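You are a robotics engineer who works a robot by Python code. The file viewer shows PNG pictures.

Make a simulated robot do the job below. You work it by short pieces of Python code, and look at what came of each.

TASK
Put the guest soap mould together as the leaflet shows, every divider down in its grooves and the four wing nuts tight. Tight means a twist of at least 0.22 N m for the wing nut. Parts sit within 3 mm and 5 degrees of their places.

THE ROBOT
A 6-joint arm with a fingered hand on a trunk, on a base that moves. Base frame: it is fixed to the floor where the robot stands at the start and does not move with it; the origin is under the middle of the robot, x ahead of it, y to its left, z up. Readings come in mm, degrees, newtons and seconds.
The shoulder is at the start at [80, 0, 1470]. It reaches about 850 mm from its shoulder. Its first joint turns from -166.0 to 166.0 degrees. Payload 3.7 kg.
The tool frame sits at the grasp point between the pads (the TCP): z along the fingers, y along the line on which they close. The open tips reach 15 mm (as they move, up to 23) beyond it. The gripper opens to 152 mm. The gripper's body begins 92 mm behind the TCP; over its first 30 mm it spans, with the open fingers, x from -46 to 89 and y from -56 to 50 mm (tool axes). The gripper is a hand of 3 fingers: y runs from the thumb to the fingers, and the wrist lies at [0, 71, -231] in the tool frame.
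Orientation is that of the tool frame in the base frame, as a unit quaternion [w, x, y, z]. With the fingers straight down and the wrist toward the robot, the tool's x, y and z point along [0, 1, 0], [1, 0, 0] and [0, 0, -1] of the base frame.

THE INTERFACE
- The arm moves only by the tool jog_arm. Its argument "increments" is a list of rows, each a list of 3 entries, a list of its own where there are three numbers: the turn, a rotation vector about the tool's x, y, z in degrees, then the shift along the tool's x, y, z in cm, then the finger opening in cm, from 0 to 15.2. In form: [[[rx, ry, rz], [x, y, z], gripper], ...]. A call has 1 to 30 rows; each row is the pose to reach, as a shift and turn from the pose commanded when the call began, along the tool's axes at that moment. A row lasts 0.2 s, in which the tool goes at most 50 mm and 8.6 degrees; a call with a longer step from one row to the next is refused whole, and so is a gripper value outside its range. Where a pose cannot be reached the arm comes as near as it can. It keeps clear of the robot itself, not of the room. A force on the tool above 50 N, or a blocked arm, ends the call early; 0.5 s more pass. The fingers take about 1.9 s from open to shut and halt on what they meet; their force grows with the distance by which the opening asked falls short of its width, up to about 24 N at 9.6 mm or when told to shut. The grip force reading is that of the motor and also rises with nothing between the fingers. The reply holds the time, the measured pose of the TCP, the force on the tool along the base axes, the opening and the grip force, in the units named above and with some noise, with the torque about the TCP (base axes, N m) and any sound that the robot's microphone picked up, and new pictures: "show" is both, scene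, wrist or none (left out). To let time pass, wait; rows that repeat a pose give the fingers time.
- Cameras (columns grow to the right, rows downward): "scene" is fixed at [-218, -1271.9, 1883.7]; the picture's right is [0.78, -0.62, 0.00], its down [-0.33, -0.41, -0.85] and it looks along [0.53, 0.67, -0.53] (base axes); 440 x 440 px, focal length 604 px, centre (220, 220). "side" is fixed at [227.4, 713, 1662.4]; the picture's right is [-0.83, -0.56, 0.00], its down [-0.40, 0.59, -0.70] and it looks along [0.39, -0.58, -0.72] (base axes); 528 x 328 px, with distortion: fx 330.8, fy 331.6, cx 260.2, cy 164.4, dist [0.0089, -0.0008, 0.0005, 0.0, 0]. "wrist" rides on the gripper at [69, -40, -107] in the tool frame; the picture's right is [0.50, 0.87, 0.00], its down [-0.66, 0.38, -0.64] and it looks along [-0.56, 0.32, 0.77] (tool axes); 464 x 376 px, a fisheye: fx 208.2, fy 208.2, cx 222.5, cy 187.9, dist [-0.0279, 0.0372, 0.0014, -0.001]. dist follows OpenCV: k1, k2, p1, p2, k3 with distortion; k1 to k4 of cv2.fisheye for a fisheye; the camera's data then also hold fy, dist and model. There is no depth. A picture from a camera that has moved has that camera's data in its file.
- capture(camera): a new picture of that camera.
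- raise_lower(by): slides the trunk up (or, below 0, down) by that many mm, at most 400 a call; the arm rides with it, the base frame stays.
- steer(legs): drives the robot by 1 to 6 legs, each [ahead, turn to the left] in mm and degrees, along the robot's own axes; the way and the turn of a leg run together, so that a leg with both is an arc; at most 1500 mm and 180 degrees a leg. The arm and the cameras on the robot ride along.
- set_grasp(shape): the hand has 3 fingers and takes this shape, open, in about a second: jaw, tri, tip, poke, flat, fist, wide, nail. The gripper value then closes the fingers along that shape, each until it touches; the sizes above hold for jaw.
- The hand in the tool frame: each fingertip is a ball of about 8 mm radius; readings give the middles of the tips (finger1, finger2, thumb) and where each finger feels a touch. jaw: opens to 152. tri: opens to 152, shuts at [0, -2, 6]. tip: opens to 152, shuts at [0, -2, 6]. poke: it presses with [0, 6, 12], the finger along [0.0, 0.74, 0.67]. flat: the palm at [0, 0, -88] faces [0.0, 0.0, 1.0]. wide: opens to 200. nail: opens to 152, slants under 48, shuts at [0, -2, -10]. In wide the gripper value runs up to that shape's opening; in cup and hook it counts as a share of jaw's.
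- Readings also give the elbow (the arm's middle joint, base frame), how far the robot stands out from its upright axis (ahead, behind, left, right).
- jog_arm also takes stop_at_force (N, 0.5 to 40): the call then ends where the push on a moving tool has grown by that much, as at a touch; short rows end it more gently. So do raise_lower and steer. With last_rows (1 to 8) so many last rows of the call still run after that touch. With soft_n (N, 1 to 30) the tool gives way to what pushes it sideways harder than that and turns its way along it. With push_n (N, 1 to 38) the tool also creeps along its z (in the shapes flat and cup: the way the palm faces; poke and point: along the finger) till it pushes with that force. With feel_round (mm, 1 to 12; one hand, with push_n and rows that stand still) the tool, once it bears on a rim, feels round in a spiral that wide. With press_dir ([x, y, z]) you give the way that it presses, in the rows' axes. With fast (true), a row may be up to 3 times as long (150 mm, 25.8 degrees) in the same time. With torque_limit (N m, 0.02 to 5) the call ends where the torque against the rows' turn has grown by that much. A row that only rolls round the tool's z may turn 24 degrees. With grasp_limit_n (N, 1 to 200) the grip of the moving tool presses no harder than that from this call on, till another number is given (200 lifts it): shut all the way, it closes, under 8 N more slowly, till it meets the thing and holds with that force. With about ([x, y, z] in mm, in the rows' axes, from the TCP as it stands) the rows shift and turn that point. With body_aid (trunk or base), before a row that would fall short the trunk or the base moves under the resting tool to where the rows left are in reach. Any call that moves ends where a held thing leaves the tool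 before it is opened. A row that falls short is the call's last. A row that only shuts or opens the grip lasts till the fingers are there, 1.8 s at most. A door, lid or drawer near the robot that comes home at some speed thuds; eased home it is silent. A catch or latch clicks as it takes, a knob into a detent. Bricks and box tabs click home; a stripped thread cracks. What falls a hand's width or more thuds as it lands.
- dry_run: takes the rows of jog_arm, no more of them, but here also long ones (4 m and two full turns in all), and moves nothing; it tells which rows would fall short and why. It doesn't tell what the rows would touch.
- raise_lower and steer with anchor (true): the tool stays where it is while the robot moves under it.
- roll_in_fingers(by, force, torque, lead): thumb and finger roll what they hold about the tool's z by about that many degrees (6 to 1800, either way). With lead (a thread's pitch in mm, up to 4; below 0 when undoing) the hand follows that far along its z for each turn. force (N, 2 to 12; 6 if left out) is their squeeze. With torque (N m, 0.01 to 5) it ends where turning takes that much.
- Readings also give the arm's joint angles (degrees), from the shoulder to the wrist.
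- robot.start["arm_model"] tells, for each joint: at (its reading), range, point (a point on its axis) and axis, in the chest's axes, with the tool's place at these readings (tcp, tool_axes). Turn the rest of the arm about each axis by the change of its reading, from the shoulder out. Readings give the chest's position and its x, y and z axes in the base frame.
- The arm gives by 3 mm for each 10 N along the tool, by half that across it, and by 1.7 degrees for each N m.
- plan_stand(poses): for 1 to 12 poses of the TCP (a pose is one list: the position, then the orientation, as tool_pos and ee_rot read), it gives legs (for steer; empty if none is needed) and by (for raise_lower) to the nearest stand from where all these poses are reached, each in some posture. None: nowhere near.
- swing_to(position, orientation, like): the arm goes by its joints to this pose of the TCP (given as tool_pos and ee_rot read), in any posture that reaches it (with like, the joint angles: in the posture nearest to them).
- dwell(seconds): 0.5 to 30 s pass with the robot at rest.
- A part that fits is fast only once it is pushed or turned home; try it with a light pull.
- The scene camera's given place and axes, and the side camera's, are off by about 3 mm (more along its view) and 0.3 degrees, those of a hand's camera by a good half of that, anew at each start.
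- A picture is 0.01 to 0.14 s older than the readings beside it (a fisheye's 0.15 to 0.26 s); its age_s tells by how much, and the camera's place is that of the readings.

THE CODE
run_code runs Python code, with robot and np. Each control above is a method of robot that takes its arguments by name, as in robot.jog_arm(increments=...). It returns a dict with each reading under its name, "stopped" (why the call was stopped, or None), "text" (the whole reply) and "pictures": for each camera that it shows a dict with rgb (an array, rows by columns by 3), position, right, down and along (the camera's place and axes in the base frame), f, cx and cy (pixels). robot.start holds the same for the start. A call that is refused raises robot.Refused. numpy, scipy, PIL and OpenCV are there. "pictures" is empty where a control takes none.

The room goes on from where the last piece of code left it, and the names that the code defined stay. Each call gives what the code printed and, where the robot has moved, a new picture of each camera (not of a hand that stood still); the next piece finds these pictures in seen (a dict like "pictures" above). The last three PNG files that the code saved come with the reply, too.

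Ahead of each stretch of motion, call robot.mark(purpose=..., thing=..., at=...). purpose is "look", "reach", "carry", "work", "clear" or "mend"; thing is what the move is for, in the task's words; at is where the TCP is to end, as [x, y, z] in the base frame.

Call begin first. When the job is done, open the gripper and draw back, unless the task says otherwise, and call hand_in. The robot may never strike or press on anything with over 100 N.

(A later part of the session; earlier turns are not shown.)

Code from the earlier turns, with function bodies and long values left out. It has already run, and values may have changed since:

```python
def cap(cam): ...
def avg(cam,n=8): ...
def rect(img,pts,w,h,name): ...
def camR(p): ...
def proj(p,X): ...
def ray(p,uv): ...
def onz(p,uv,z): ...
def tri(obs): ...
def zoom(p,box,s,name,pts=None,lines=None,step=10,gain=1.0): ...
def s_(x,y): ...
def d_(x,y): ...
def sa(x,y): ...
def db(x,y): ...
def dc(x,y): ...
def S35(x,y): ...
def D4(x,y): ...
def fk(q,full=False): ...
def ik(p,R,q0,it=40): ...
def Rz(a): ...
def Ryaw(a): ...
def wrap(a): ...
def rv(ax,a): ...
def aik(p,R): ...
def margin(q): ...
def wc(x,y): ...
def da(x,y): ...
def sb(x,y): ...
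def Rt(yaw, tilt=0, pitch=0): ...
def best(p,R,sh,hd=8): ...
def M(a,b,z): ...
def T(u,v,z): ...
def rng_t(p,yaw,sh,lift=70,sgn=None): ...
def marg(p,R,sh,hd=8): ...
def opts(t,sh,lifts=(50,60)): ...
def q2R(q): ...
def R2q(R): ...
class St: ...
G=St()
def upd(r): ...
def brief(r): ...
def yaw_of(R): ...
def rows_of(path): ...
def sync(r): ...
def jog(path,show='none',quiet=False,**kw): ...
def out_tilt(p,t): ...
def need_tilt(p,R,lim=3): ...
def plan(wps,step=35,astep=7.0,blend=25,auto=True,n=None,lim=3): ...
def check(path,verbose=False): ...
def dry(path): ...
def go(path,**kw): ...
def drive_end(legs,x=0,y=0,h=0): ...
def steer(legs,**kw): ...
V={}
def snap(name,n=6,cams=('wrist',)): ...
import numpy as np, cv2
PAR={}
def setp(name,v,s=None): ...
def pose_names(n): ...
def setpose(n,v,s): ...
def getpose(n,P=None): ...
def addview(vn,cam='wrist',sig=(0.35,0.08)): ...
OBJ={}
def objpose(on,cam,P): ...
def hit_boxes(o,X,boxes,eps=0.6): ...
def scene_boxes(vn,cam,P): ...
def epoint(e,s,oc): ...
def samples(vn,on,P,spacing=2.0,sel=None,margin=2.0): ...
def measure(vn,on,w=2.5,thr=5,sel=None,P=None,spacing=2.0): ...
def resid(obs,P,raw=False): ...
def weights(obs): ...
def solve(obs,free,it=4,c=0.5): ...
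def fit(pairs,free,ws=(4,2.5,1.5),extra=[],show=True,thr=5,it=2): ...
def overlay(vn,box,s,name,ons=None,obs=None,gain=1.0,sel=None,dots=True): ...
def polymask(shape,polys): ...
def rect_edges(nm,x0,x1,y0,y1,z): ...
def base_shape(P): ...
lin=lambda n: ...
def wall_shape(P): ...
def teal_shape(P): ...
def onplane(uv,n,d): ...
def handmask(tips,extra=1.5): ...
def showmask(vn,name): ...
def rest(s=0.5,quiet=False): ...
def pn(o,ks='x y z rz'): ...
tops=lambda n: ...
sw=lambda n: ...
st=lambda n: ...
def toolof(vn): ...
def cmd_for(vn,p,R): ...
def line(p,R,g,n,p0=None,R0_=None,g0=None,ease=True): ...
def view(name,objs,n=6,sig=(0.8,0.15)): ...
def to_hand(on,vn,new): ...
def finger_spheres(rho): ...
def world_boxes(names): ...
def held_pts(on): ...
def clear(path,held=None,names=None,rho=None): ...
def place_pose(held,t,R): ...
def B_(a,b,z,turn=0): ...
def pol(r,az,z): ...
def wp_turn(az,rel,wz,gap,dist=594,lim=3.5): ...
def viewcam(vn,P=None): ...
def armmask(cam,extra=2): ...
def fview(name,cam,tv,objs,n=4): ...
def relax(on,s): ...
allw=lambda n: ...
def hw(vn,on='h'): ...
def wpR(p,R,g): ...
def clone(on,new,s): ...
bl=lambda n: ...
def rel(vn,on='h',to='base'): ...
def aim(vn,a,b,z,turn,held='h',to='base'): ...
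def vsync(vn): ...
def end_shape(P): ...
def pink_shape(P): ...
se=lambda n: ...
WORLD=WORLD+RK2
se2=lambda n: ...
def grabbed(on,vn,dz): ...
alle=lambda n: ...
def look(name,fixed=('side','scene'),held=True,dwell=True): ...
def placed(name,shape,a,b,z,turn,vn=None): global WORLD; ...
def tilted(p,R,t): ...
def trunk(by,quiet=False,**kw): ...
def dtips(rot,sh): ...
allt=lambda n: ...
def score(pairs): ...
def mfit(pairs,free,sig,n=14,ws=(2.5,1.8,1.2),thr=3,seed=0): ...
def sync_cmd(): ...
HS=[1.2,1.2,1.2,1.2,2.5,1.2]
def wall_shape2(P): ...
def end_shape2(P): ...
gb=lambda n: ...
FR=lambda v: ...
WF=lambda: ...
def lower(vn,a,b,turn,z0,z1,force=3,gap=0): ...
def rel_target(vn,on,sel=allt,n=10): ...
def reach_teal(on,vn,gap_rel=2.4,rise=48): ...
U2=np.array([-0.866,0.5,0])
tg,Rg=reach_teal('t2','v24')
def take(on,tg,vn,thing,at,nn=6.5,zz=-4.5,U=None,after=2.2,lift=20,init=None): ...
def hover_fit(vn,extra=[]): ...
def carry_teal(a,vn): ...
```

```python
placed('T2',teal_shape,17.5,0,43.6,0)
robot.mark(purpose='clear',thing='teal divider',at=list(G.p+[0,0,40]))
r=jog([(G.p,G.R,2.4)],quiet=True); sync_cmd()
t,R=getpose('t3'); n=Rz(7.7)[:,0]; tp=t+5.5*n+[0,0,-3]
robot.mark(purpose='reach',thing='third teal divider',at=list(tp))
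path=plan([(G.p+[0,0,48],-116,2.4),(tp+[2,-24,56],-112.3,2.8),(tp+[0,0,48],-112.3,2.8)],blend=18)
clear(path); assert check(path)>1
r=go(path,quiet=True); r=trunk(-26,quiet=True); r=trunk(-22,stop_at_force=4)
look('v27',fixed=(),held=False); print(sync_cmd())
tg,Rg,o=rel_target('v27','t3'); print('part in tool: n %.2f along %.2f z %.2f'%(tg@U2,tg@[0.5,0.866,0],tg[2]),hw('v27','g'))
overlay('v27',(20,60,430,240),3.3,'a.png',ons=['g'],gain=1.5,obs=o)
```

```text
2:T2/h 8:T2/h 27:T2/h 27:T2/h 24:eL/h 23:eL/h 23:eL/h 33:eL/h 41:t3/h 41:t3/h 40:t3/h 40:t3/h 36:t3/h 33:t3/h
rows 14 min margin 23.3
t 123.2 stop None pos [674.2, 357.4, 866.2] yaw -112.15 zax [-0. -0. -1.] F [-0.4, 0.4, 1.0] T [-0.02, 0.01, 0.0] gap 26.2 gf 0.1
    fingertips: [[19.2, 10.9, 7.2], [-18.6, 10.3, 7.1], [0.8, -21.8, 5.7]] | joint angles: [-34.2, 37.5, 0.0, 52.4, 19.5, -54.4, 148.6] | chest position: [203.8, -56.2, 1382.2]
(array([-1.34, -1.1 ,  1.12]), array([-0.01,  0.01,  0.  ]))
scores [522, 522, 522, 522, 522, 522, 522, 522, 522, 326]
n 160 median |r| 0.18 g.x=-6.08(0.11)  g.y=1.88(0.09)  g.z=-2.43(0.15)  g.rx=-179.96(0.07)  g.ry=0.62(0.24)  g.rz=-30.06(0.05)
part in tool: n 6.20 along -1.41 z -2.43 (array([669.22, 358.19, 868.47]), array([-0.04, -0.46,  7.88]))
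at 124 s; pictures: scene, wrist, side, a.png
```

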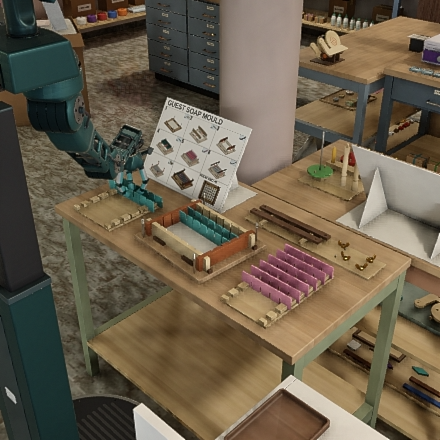

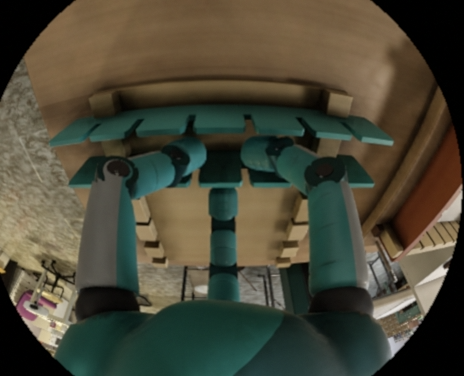

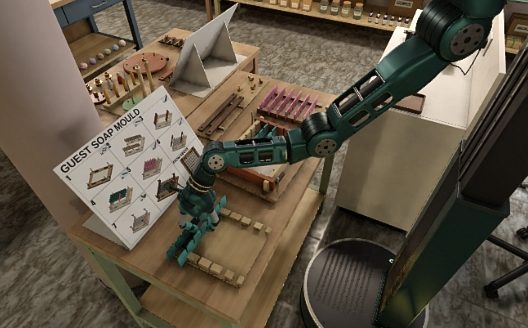

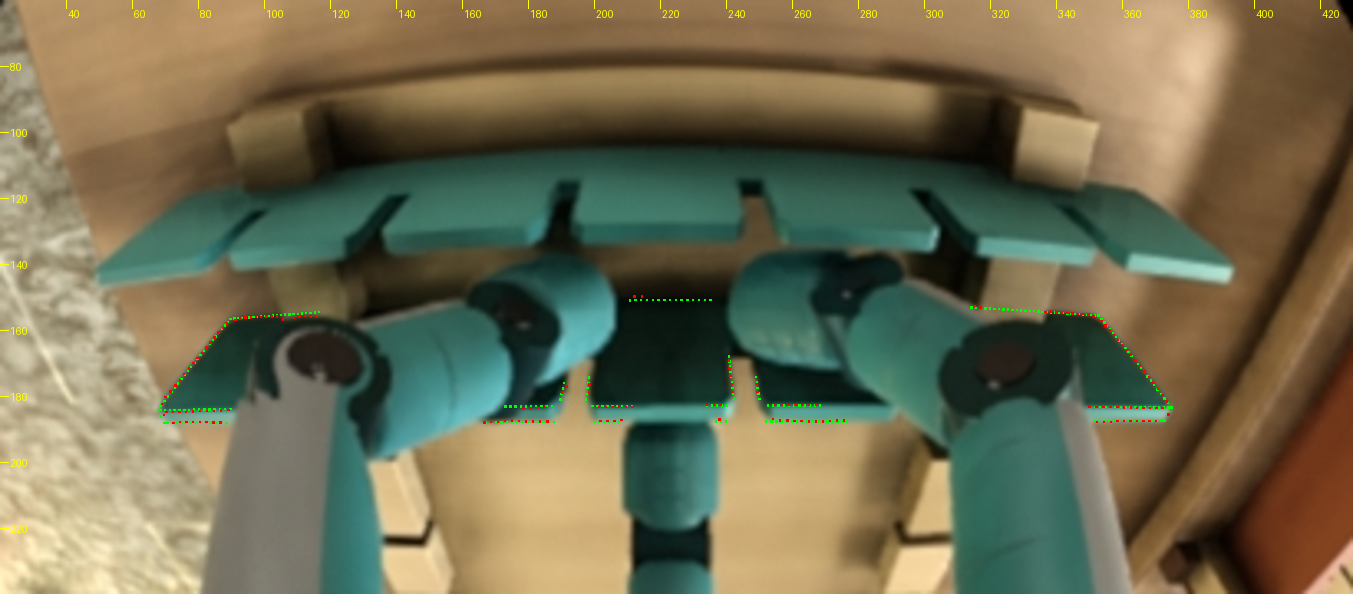

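```python
take('t3',tg,'v28','third teal divider',[688,-1,879],zz=-4)
carry_teal(-16.8,'v29')
```

```text
shift [-0.45 -1.37  1.57]
t 125.5 stop None pos [671.0, 359.7, 864.3] yaw -112.15 zax [-0. -0. -1.] F [-0.6, 0.6, -0.7] T [-0.03, 0.0, 0.02] gap 2.1 gf 24.2
    fingertips: [[5.4, 3.3, 4.1], [-10.2, 5.3, 5.9], [0.6, -6.2, 4.4]] | touch: [-, [-5.6, 2.8, 6.5], -] | joint angles: [-34.5, 37.4, 0.0, 51.9, 19.4, -53.8, 148.7] | joints allow a turn about the tool's z of: [10.0, -40.0] | chest position: [203.7, -56.3, 1382.2]
    cmd-meas [ 0.54 -0.66  1.26] [ 0.21 -0.04 -0.15]
t 126.8 stop None pos [673.5, 357.9, 885.4] yaw -112.26 zax [ 0. -0. -1.] F [1.1, 0.4, -0.1] T [0.03, 0.01, 0.02] gap 2.4 gf 24.6
    fingertips: [[5.4, 3.3, 4.1], [-10.2, 5.3, 5.9], [0.6, -6.2, 4.4]] | touch: [-, [-6.1, 3.6, 5.6], -] | joint angles: [-34.4, 36.9, 0.0, 57.5, 18.3, -58.6, 150.6] | joints allow a turn about the tool's z of: [10.0, -50.0] | chest position: [203.8, -56.2, 1382.2]
    cmd-meas [-1.96  1.14  0.16] [ 0.24  0.08 -0.04]
scores [751, 659, 596, 583, 573, 563, 545, 527, 510, 507, 464, 445, 416, 392]
n 248 median |r| 0.24 h.x=-4.05(0.15)  h.y=2.98(0.22)  h.z=-5.85(0.12)  h.rx=-179.23(0.12)  h.ry=3.32(0.21)  h.rz=-29.30(0.10)
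21:t4/h 34:t4/p 45:t4/p 36:eL/p 20:eL/p 21:eL/p 25:eL/p 27:eL/p 27:eL/p 28:eL/p 28:eL/p 28:eL/p 17:eL/p 7:eL/p
rows 14 min margin 12.7
t 130.0 stop None pos [687.1, -0.0, 926.9] yaw -115.79 zax [-0.06 -0.01 -1.  ] F [0.0, 0.0, 0.5] T [0.03, -0.03, 0.02] gap 2.4 gf 24.2
    fingertips: [[5.4, 3.3, 4.1], [-10.2, 5.3, 5.9], [0.3, -5.8, 4.0]] | touch: [-, [-5.3, 3.2, 6.1], -] | joint angles: [11.0, 18.1, 0.0, 99.3, 35.9, -100.1, 126.3] | joints allow a turn about the tool's z of: [50.0, -30.0] | chest position: [203.8, -56.3, 1382.2]
    cmd-meas [ 1.42 -0.5   0.61] [-0.19  0.03  0.05]
scores [3371, 3371, 3371, 3371, 3363]
n 931 median |r| 0.23 
scores [816, 816, 816, 816, 816]
n 239 median |r| 0.16 h.x=-3.71(0.13)  h.y=3.09(0.20)  h.z=-6.00(0.11)  h.rx=-178.97(0.12)  h.ry=3.52(0.21)  h.rz=-29.10(0.10)
(array([-16.73,  -0.27,  92.39]), array([ 0.48, -0.2 , -0.05])) [-0.07, 0.2, 1.67, 0.15, 0.1, 0.26]
at 130 s; pictures: scene, wrist, side, b.png, a.png
```

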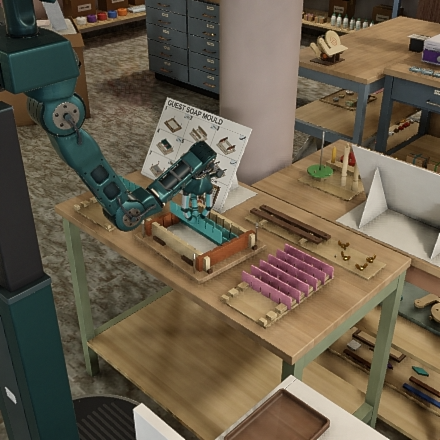

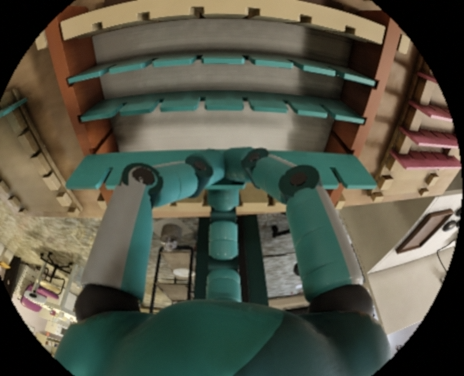

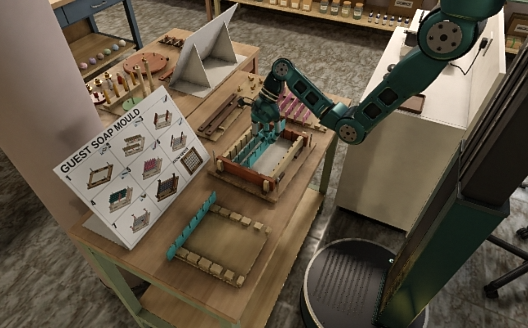

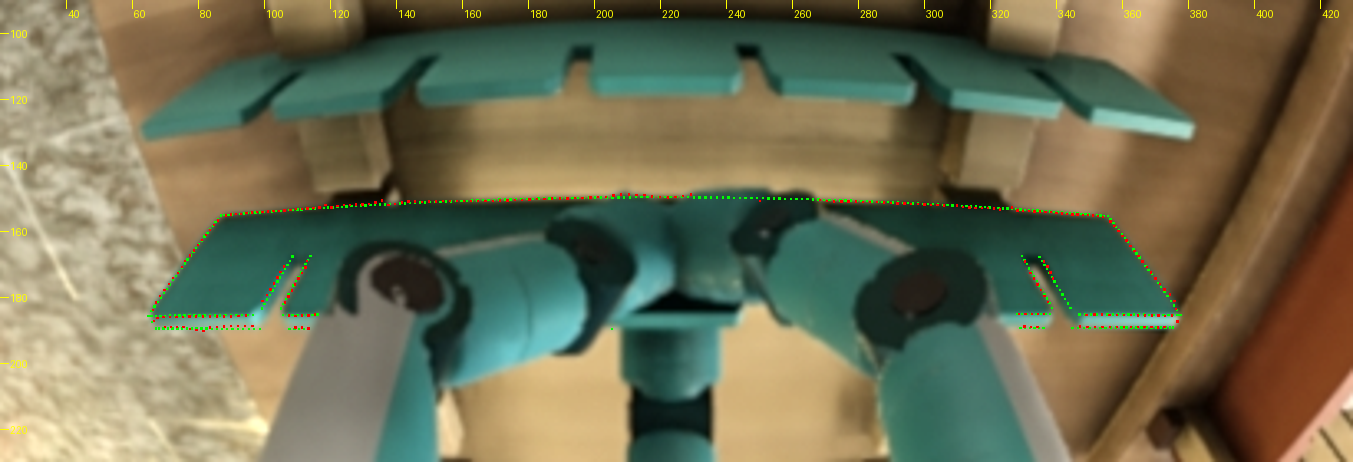

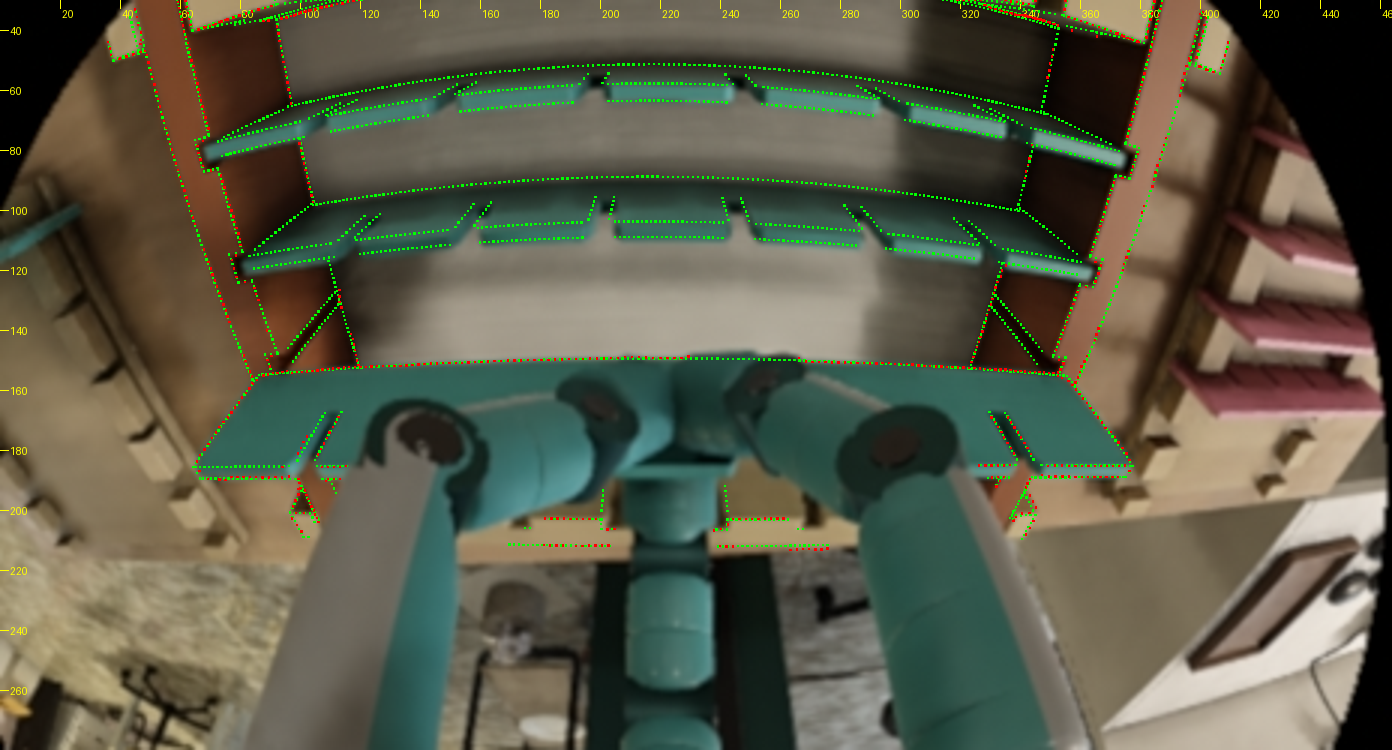

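```python
fit([('v29','T1',st),('v29','T2',st)],pose_names('T1')+pose_names('T2'),ws=(2,1.2))
r=lower('v29',-16.6,0.0,0,89.5,41)
```

```text
n 436 median |r| 0.21 T1.x=51.26(0.07)  T1.y=0.61(0.14)  T1.z=43.47(0.44)  T1.rx=0.03(0.19)  T1.ry=0.50(0.44)  T1.rz=0.03(0.03)  T2.x=16.24(0.12)  T2.y=-0.88(0.11)  T2.z=44.02(0.31)  T2.rx=-0.04(0.15)  T2.ry=-0.74(0.61)  T2.rz=0.07(0.06)
correction [ 0.1   0.23 -2.91] [-0.49  0.17  0.05]
rows 11 min margin 14.9
t 133.5 stop stopped in row 11: the force on the tool changed by as much as was asked; the commanded pose now lies on the row's line, as far along as the tool got pos [689.1, -1.7, 878.9] yaw -115.68 zax [-0.06 -0.02 -1.  ] F [0.1, 0.3, 0.4] T [0.02, 0.02, -0.02] gap 2.8 gf 23.3
    fingertips: [[5.4, 3.3, 4.1], [-10.2, 5.3, 5.9], [0.3, -5.8, 4.0]] | touch: [-, [-5.2, 2.7, 5.9], -] | joint angles: [10.8, 16.5, 0.0, 91.1, 34.8, -92.3, 120.7] | joints allow a turn about the tool's z of: [50.0, -40.0] | chest position: [203.4, -56.5, 1382.2] | stopped in row 11: the force on the tool changed by as much as was asked; the commanded pose now lies on the row's line, as far along as the tool got
    cmd-meas [0. 0. 0.] [0. 0. 0.]
went down 47.89999999999998
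at 133 s; pictures: scene, wrist, side
```

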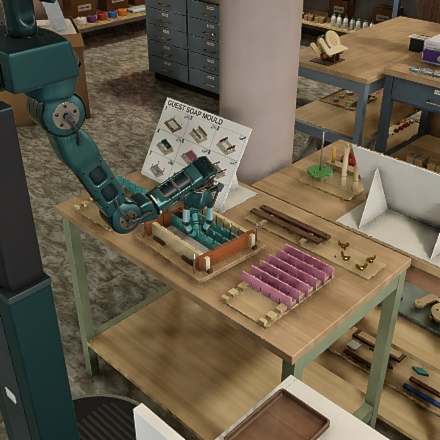

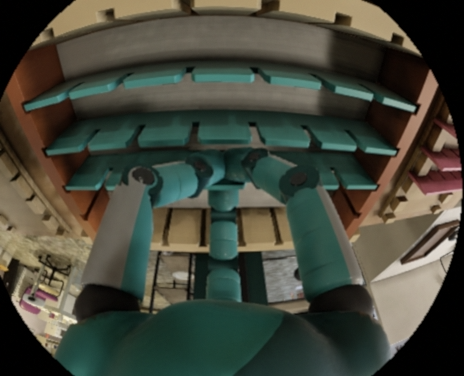

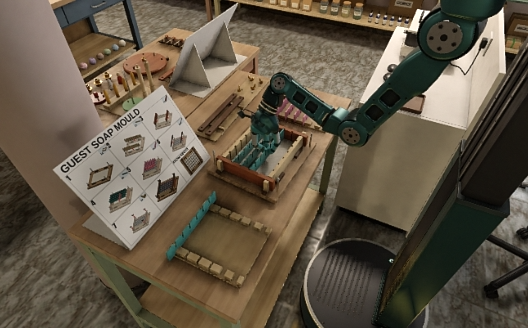

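```python
placed('T3',teal_shape,-16.6,0,43.6,0)
t,R=getpose('t4'); print(best(t+[5,0,0],Ryaw(-112.3),G.sh,G.hd))
robot.mark(purpose='clear',thing='teal divider',at=list(G.p+[0,0,40]))
r=jog([(G.p,G.R,2.4)],quiet=True); sync_cmd()
n=Rz(7.7)[:,0]; tp=t+5.0*n+[0,0,-1]
robot.mark(purpose='reach',thing='fourth teal divider',at=list(tp))
path=plan([(G.p+[0,0,48],-116,2.4),(tp+[0,-20,52],-112.3,3.0),(tp+[0,0,28],-112.3,3.0),(tp,-112.3,3.0)],blend=18)
clear(path); check(path[-3:],True)
```

```text
(np.float64(29.797280973442696), array([-31.83,  48.09,  31.8 ,  24.25, -45.81, 141.06]))
2:T2/h 9:T3/h 26:T3/h 25:T2/h 22:eL/h 22:eL/h 22:eL/h 35:eL/h 38:t4/h 37:t4/h 37:t4/h 37:t4/h 22:t4/h 6:t4/h 5:t4/h
[712. 359. 903.] -112 tilt 0 3.0 [-31.  44.  47.  21. -57. 146.]
[712. 364. 880.] -112 tilt 0 3.0 [-32.  47.  37.  23. -49. 143.]
[712. 364. 868.] -112 tilt 0 3.0 [-32.  48.  31.  24. -45. 141.]
rows 3 min margin 25.8
at 134 s; pictures: scene, wrist, side
```

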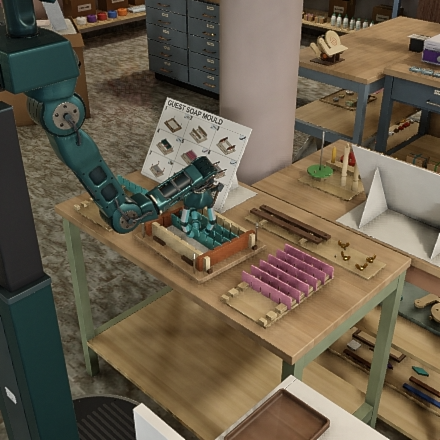

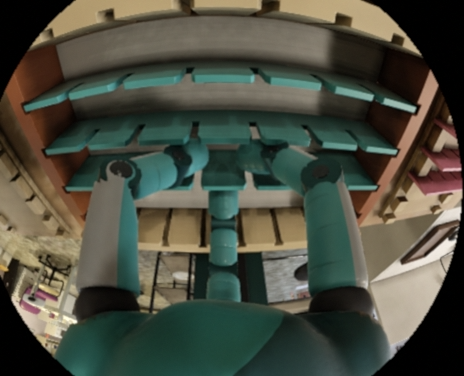

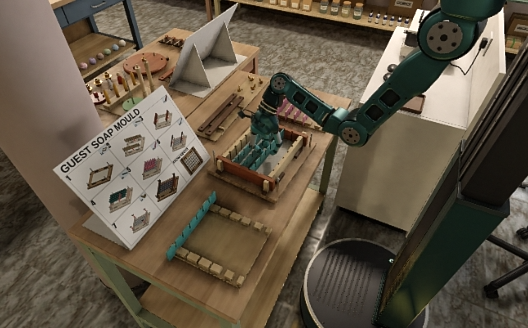

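```python
r=go(path[:-2],quiet=True); assert not r['stopped']
r=jog(path[-2:],stop_at_force=4); look('v30',fixed=(),held=False)
tg,Rg,o=rel_target('v30','t4'); print('part in tool: n %.2f along %.2f z %.2f'%(tg@U2,tg@[0.5,0.866,0],tg[2]),hw('v30','g'))
overlay('v30',(20,60,430,240),3.3,'a.png',ons=['g'],gain=1.5,obs=o)
```

```text
t 139.7 stop None pos [711.0, 362.4, 866.1] yaw -112.15 zax [-0.   -0.01 -1.  ] F [-0.1, -0.2, -0.5] T [0.01, 0.0, 0.0] gap 30.2 gf 0.1
    fingertips: [[20.2, 11.5, 6.7], [-20.0, 12.3, 6.3], [0.2, -23.3, 6.4]] | joint angles: [-31.9, 48.9, 0.0, 29.4, 24.5, -44.6, 140.2] | joints allow a turn about the tool's z of: [20.0, -10.0] | chest position: [204.0, -54.8, 1382.7]
    cmd-meas [0.78 2.08 2.23] [ 0.32 -0.18 -0.15]
scores [580, 580, 580, 580, 580, 580, 580, 580, 580, 355]
n 183 median |r| 0.18 g.x=-6.19(0.11)  g.y=2.69(0.08)  g.z=-2.65(0.14)  g.rx=-179.78(0.07)  g.ry=0.93(0.23)  g.rz=-29.97(0.05)
part in tool: n 6.70 along -0.77 z -2.65 (array([706.16, 363.36, 868.92]), array([-0.08, -0.88,  7.79]))
at 140 s; pictures: scene, wrist, side, a.png
```

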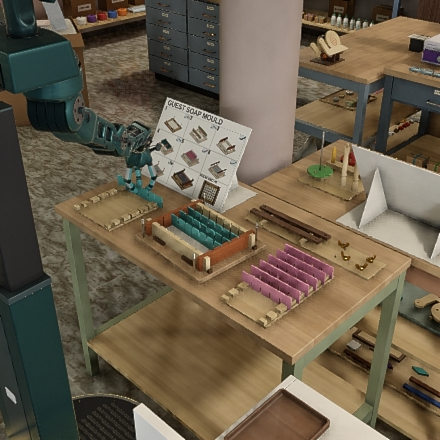

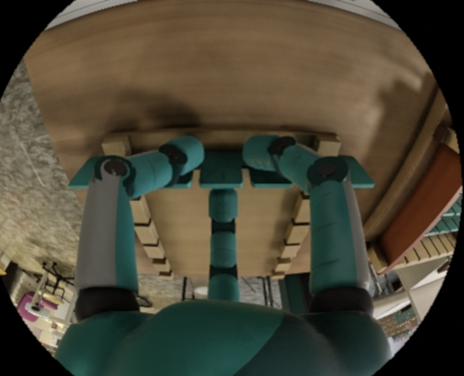

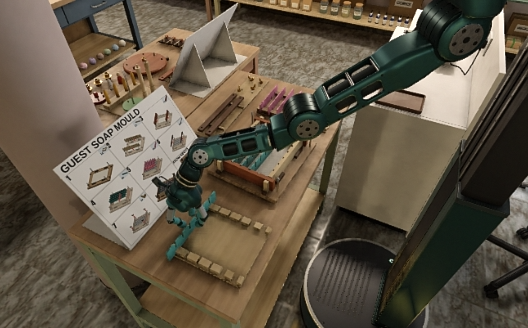

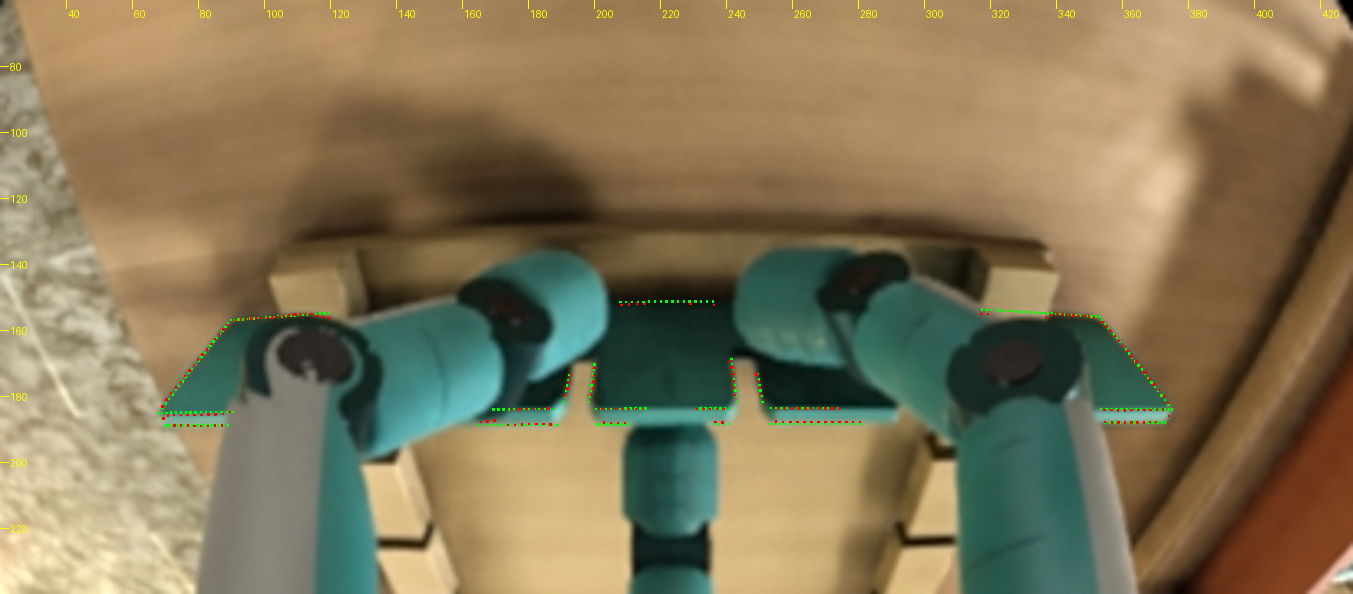

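```python
take('t4',tg,'v31','fourth teal divider',[654,-3,881],zz=-1.5)
carry_teal(-50.8,'v32')
```

```text
shift [-0.56 -0.56 -1.15]
t 142.0 stop None pos [709.2, 364.5, 869.3] yaw -112.15 zax [-0.   -0.01 -1.  ] F [-1.4, 0.4, 0.0] T [0.02, -0.01, 0.04] gap 0.8 gf 23.8
    fingertips: [[6.1, 2.3, 4.9], [-10.3, 5.8, 6.7], [-0.2, -6.0, 5.0]] | touch: [-, [-5.8, 2.8, 6.0], -] | joint angles: [-32.2, 47.9, 0.0, 31.8, 23.8, -45.7, 141.3] | joints allow a turn about the tool's z of: [20.0, -10.0] | chest position: [204.0, -54.8, 1382.7]
    cmd-meas [0.1  0.42 0.18] [ 0.34 -0.07 -0.15]
t 143.2 stop None pos [707.7, 364.4, 887.0] yaw -112.15 zax [-0.   -0.01 -1.  ] F [-1.0, -0.3, -0.6] T [0.0, -0.01, 0.0] gap 0.9 gf 24.6
    fingertips: [[6.1, 2.3, 4.9], [-10.3, 5.8, 6.7], [-0.2, -6.0, 5.0]] | touch: [-, [-5.9, 3.2, 5.8], -] | joint angles: [-32.2, 45.4, 0.0, 41.5, 21.4, -52.4, 145.0] | joints allow a turn about the tool's z of: [10.0, -20.0] | chest position: [204.0, -54.8, 1382.7]
    cmd-meas [1.6  0.52 2.48] [ 0.34 -0.07 -0.15]
scores [741, 741, 741, 740, 581, 546, 546, 541, 537, 523, 519, 468, 460, 296]
n 259 median |r| 0.18 h.x=-3.92(0.16)  h.y=2.97(0.22)  h.z=-2.56(0.12)  h.rx=-179.14(0.13)  h.ry=3.64(0.21)  h.rz=-29.76(0.11)
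32:table/p 53:table/p 69:eL/p 38:eL/p 21:eL/p 22:eL/p 25:eL/p 27:eL/p 27:eL/p 28:eL/p 28:eL/p 28:eL/p 18:eL/p 7:eL/p
rows 14 min margin 9.9
t 146.4 stop None pos [653.0, -3.9, 930.9] yaw -116.02 zax [-0.06 -0.02 -1.  ] F [0.4, -0.3, -0.2] T [0.05, 0.02, -0.02] gap 1.3 gf 24.1
    fingertips: [[4.7, 2.8, 4.7], [-10.3, 5.8, 6.7], [-0.2, -6.0, 5.0]] | touch: [-, [-5.3, 2.5, 6.4], -] | joint angles: [11.4, 13.1, 0.0, 108.0, 36.0, -103.6, 128.3] | joints allow a turn about the tool's z of: [50.0, -20.0] | chest position: [204.1, -54.7, 1382.7]
    cmd-meas [ 1.64  1.34 -0.13] [ 0.19 -0.01 -0.21]
scores [1253, 1252, 1252, 1252, 868]
n 430 median |r| 0.23 
scores [787, 787, 787, 787, 671]
n 265 median |r| 0.18 h.x=-3.71(0.12)  h.y=2.92(0.18)  h.z=-2.59(0.12)  h.rx=-178.92(0.11)  h.ry=3.95(0.21)  h.rz=-29.67(0.09)
(array([-52.8 ,  -0.79,  93.7 ]), array([ 0.04, -0.31,  0.28])) [-1.31, 0.33, 2.06, 0.09, -0.07, 0.22]
at 147 s; pictures: scene, wrist, side, b.png, a.png
```

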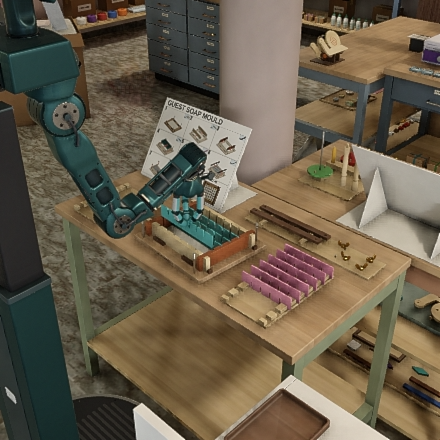

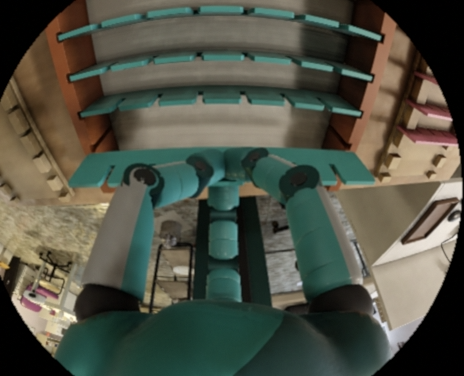

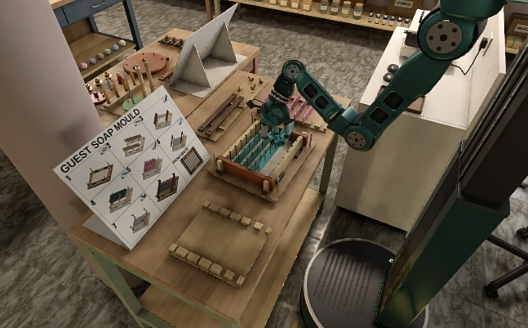

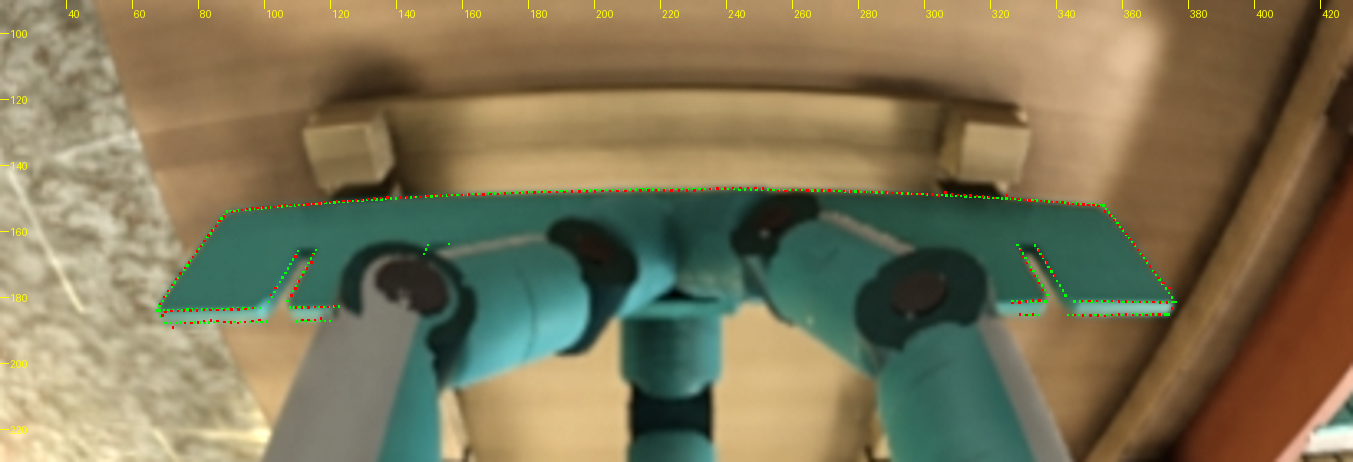

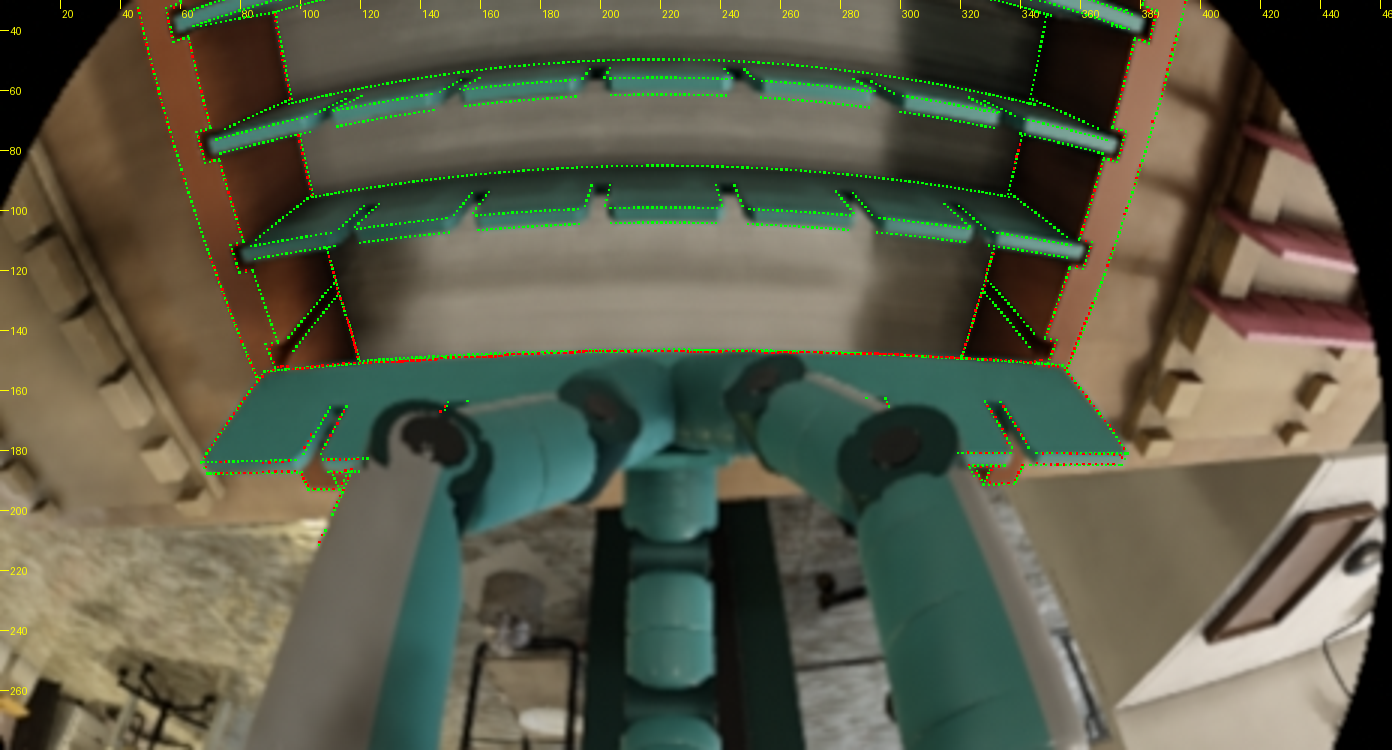

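```python
for k,a in(('T1',51.4),('T2',17.0),('T3',-16.8)): setpose(k,[a,PAR[k+'.y'],43.6,0,0,0],[.4,.6,.3,.05,.6,.1])
o=fit([('v32','eR',alle),('v32','eL',alle)]+[('v32',k,st) for k in('T1','T2','T3')],pose_names('Vv32')+sum([pn(k,'x y ry rz') for k in('T1','T2','T3')],[]),ws=(2.5,1.8,1.2),show='all')
print(rel('v32'))
r=lower('v32',-50.7,0.0,0,90,41)
```

```text
n 945 median |r| 0.15 Vv32.x=-1.21(0.09)  Vv32.y=0.47(0.15)  Vv32.z=2.19(0.07)  Vv32.rx=0.07(0.06)  Vv32.ry=0.02(0.05)  Vv32.rz=0.16(0.03)  T1.x=51.26(0.07)  T1.y=0.49(0.33)  T1.ry=-1.77(0.34)  T1.rz=0.05(0.04)  T2.x=16.79(0.07)  T2.y=-0.54(0.21)  T2.ry=0.83(0.35)  T2.rz=0.09(0.03)  T3.x=-16.48(0.07)  T3.y=-0.44(0.12)  T3.ry=-0.49(0.37)  T3.rz=0.08(0.04)
(array([-52.7 ,  -0.65,  93.84]), array([ 0.03, -0.22,  0.22]))
correction [ 1.95  0.76 -3.86] [-0.05  0.22 -0.22]
rows 11 min margin 12.3
t 148.8 stop stopped in row 7: the force on the tool changed by as much as was asked; the commanded pose now lies on the row's line, as far along as the tool got pos [655.0, -3.0, 908.4] yaw -116.49 zax [-0.07 -0.02 -1.  ] F [-1.0, -1.8, 0.6] T [0.01, 0.03, 0.01] gap 1.3 gf 23.8
    fingertips: [[4.7, 2.8, 4.7], [-10.3, 5.8, 6.7], [-0.2, -6.0, 5.0]] | touch: [-, [-6.2, 2.9, 6.0], -] | joint angles: [11.3, 12.5, 0.0, 103.7, 35.5, -99.5, 126.2] | joints allow a turn about the tool's z of: [50.0, -30.0] | chest position: [202.8, -56.6, 1382.4] | stopped in row 7: the force on the tool changed by as much as was asked; the commanded pose now lies on the row's line, as far along as the tool got
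    cmd-meas [0. 0. 0.] [0. 0. 0.]
went down 22.700000000000045
at 149 s; pictures: scene, wrist, side
```

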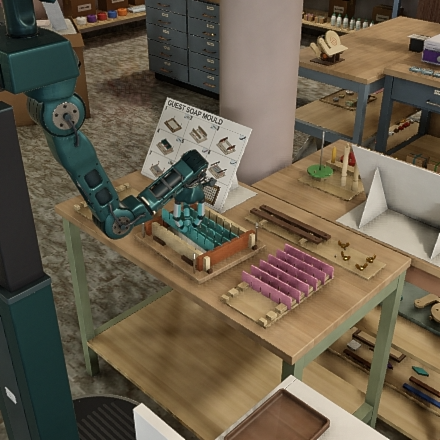

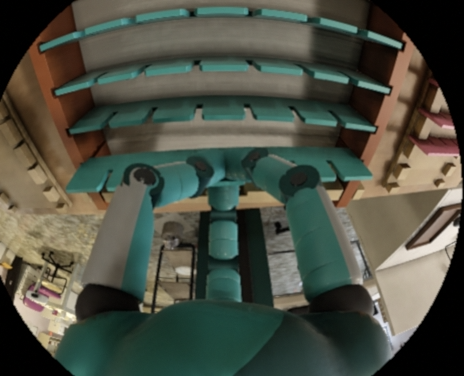

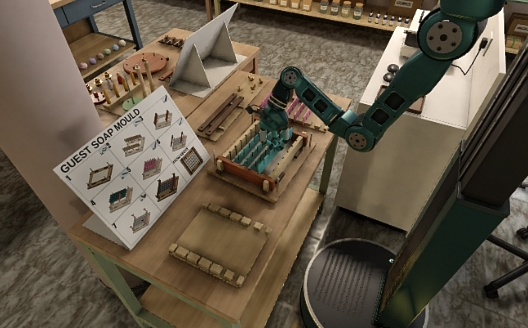

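```python
look('v33',fixed=('side','scene')); print(G.last['text'].split('mean force')[1][:26])
TA=lambda v:[(v,'eR',alle),(v,'eL',alle)]+[(v,k,st) for k in WORLD if k[0]=='T']
o=mfit(TA('v33'),pose_names('Vv33'),[1,1,1,.15,.15,.15],n=5,thr=5)
relax('h',[3,3,3,8,6,6]); PAR['h.rx']+=3
o2=mfit([('v33','h',allt)],pose_names('h'),[1.5,1.5,1,3,1.5,1.5],n=30)
print(rel('v33'))
def corners(vn,L,H,on='h'):
    cam=viewcam(vn); t,R=objpose(on,cam,PAR); tb,Rb=getpose('base')
    return np.array([Rb.T@(t+R@np.array([0,s*L,z])-tb) for z in(0,-H) for s in(-1,1)]).round(1)
print(corners('v33',121,40))
overlay('v33',(40,90,420,230),3.6,'a.png',ons=['h','eL','eR'],gain=1.4); zoom(V['v33'],(50,110,140,210),11,'b.png',gain=1.5); zoom(V['v33'],(310,110,400,210),11,'c.png',gain=1.5)
```

```text
: [-0.64, -2.31, 0.41]
ft_
scores [3631, 3630, 3630, 3630, 2216]
n 1112 median |r| 0.21 
scores [771, 771, 705, 688, 687, 642, 629, 612, 611, 604, 537, 521, 519, 509, 459, 446, 425, 401, 393, 390, 387, 299, 277, 266, 266, 239, 239, 233, 199, 136]
n 262 median |r| 0.15 h.x=-3.20(0.13)  h.y=3.37(0.19)  h.z=-2.92(0.11)  h.rx=-176.28(0.12)  h.ry=3.00(0.21)  h.rz=-29.99(0.10)
(array([-49.25,  -0.51,  71.56]), array([2.92, 1.05, 0.07]))
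[[ -49.2 -121.4   65.4]
 [ -49.3  120.3   77.7]
 [ -50.  -119.3   25.4]
 [ -50.   122.4   37.8]]
at 149 s; pictures: scene, wrist, side, a.png, b.png, c.png
```

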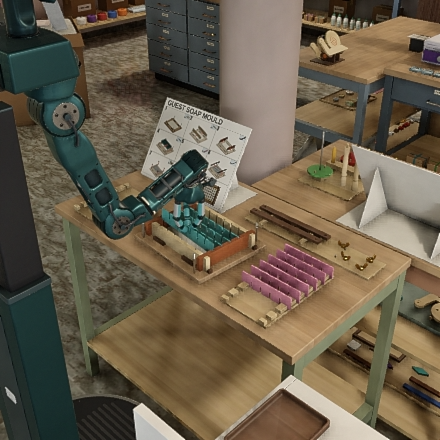

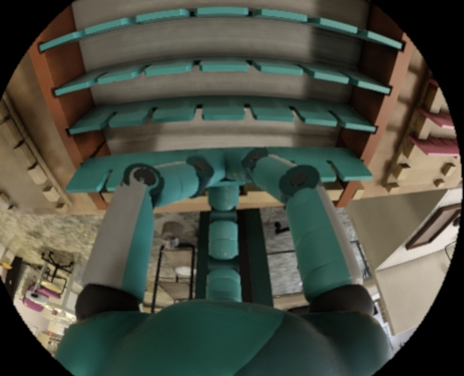

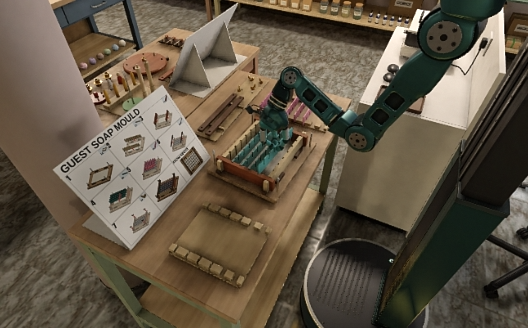

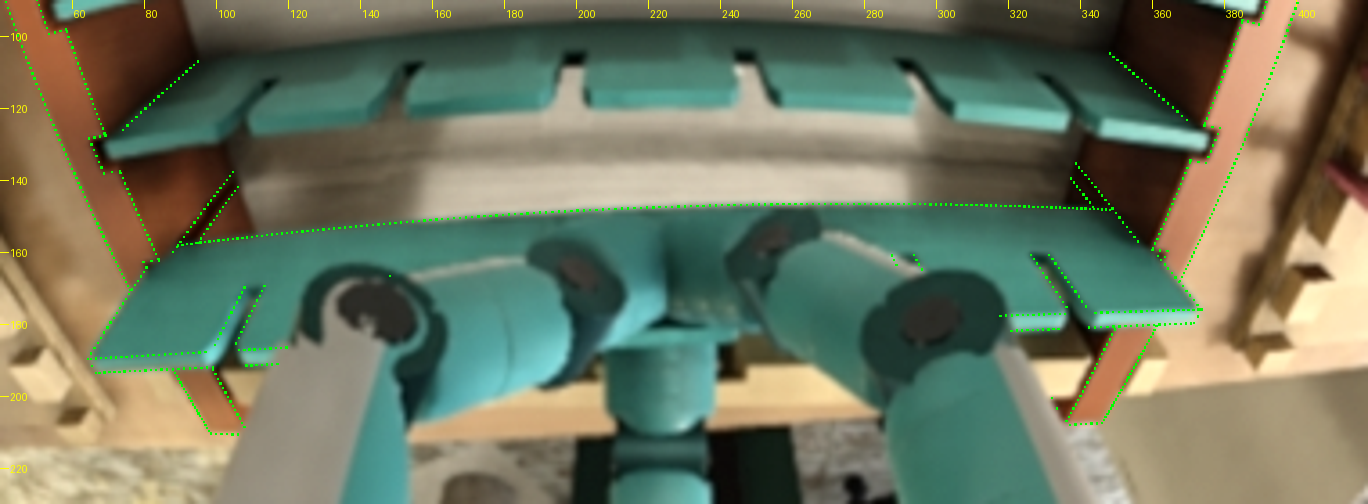

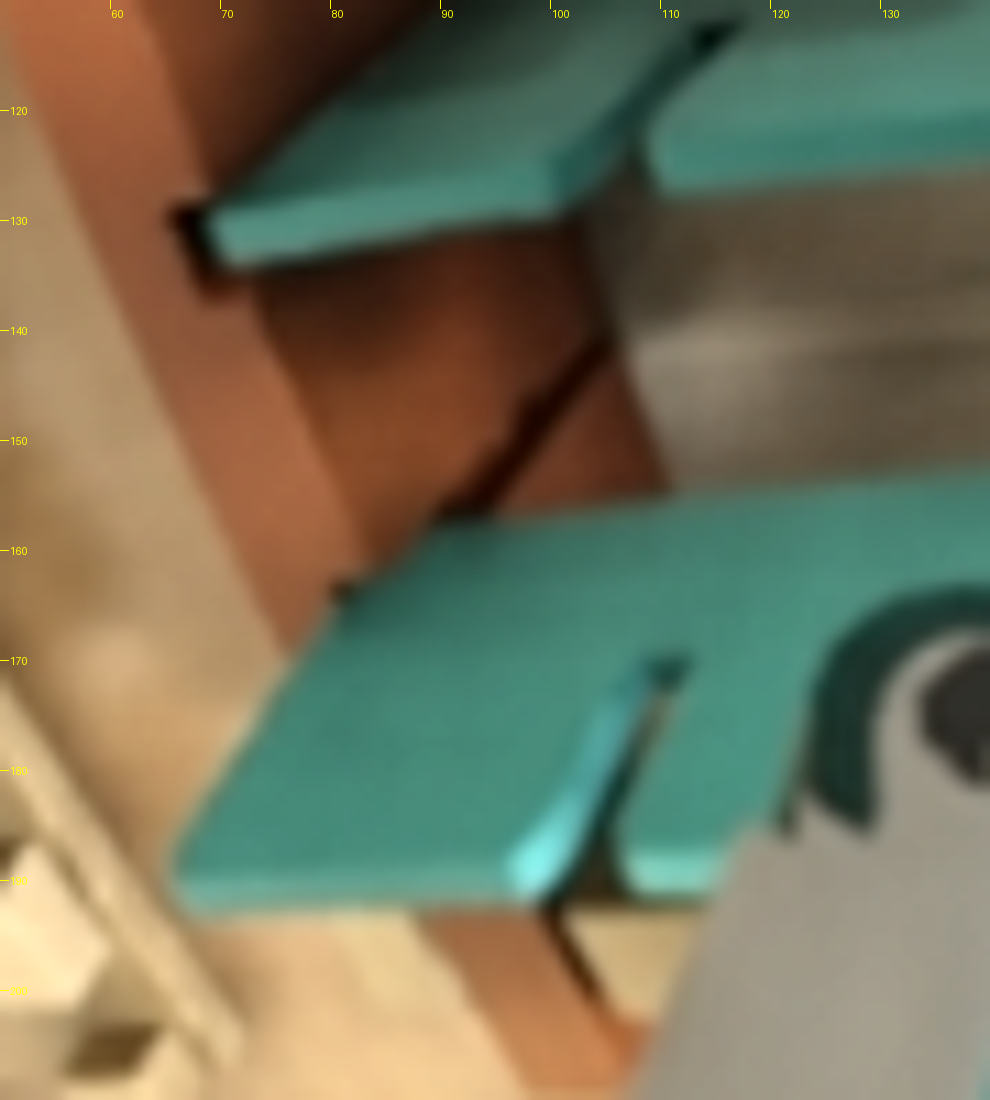

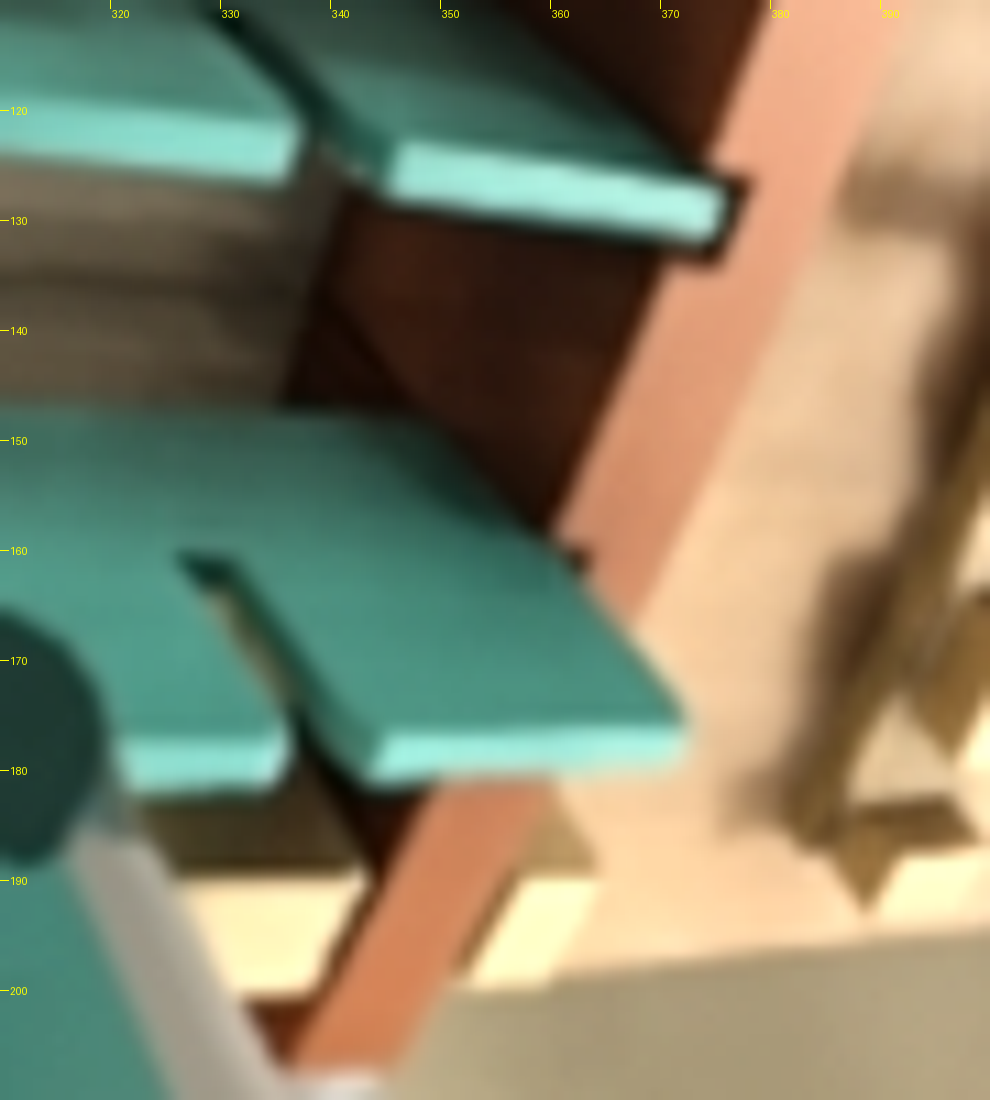

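```python
robot.mark(purpose='mend',thing='fourth teal divider',at=[654,-3,881])
r=lower('v33',-50.6,-0.4,0,70.5,41)
```

```text
correction [-1.28 -0.14 -1.04] [-2.85 -1.23 -0.05]
rows 7 min margin 16.1
t 151.4 stop stopped in row 7: the force on the tool changed by as much as was asked; the commanded pose now lies on the row's line, as far along as the tool got pos [655.7, -3.1, 881.7] yaw -116.49 zax [-0.04 -0.06 -1.  ] F [-1.3, -0.1, 1.2] T [0.06, -0.03, 0.03] gap 1.4 gf 24.4
    fingertips: [[4.7, 2.8, 4.7], [-10.3, 5.8, 6.7], [-0.2, -6.0, 5.0]] | touch: [-, [-5.2, 2.8, 6.5], -] | joint angles: [9.6, 10.2, 0.0, 101.4, 31.9, -94.1, 123.0] | joints allow a turn about the tool's z of: [50.0, -40.0] | chest position: [202.9, -56.1, 1382.4] | stopped in row 7: the force on the tool changed by as much as was asked; the commanded pose now lies on the row's line, as far along as the tool got
    cmd-meas [0. 0. 0.] [0. 0. 0.]
went down 26.699999999999932
at 151 s; pictures: scene, wrist, side
```

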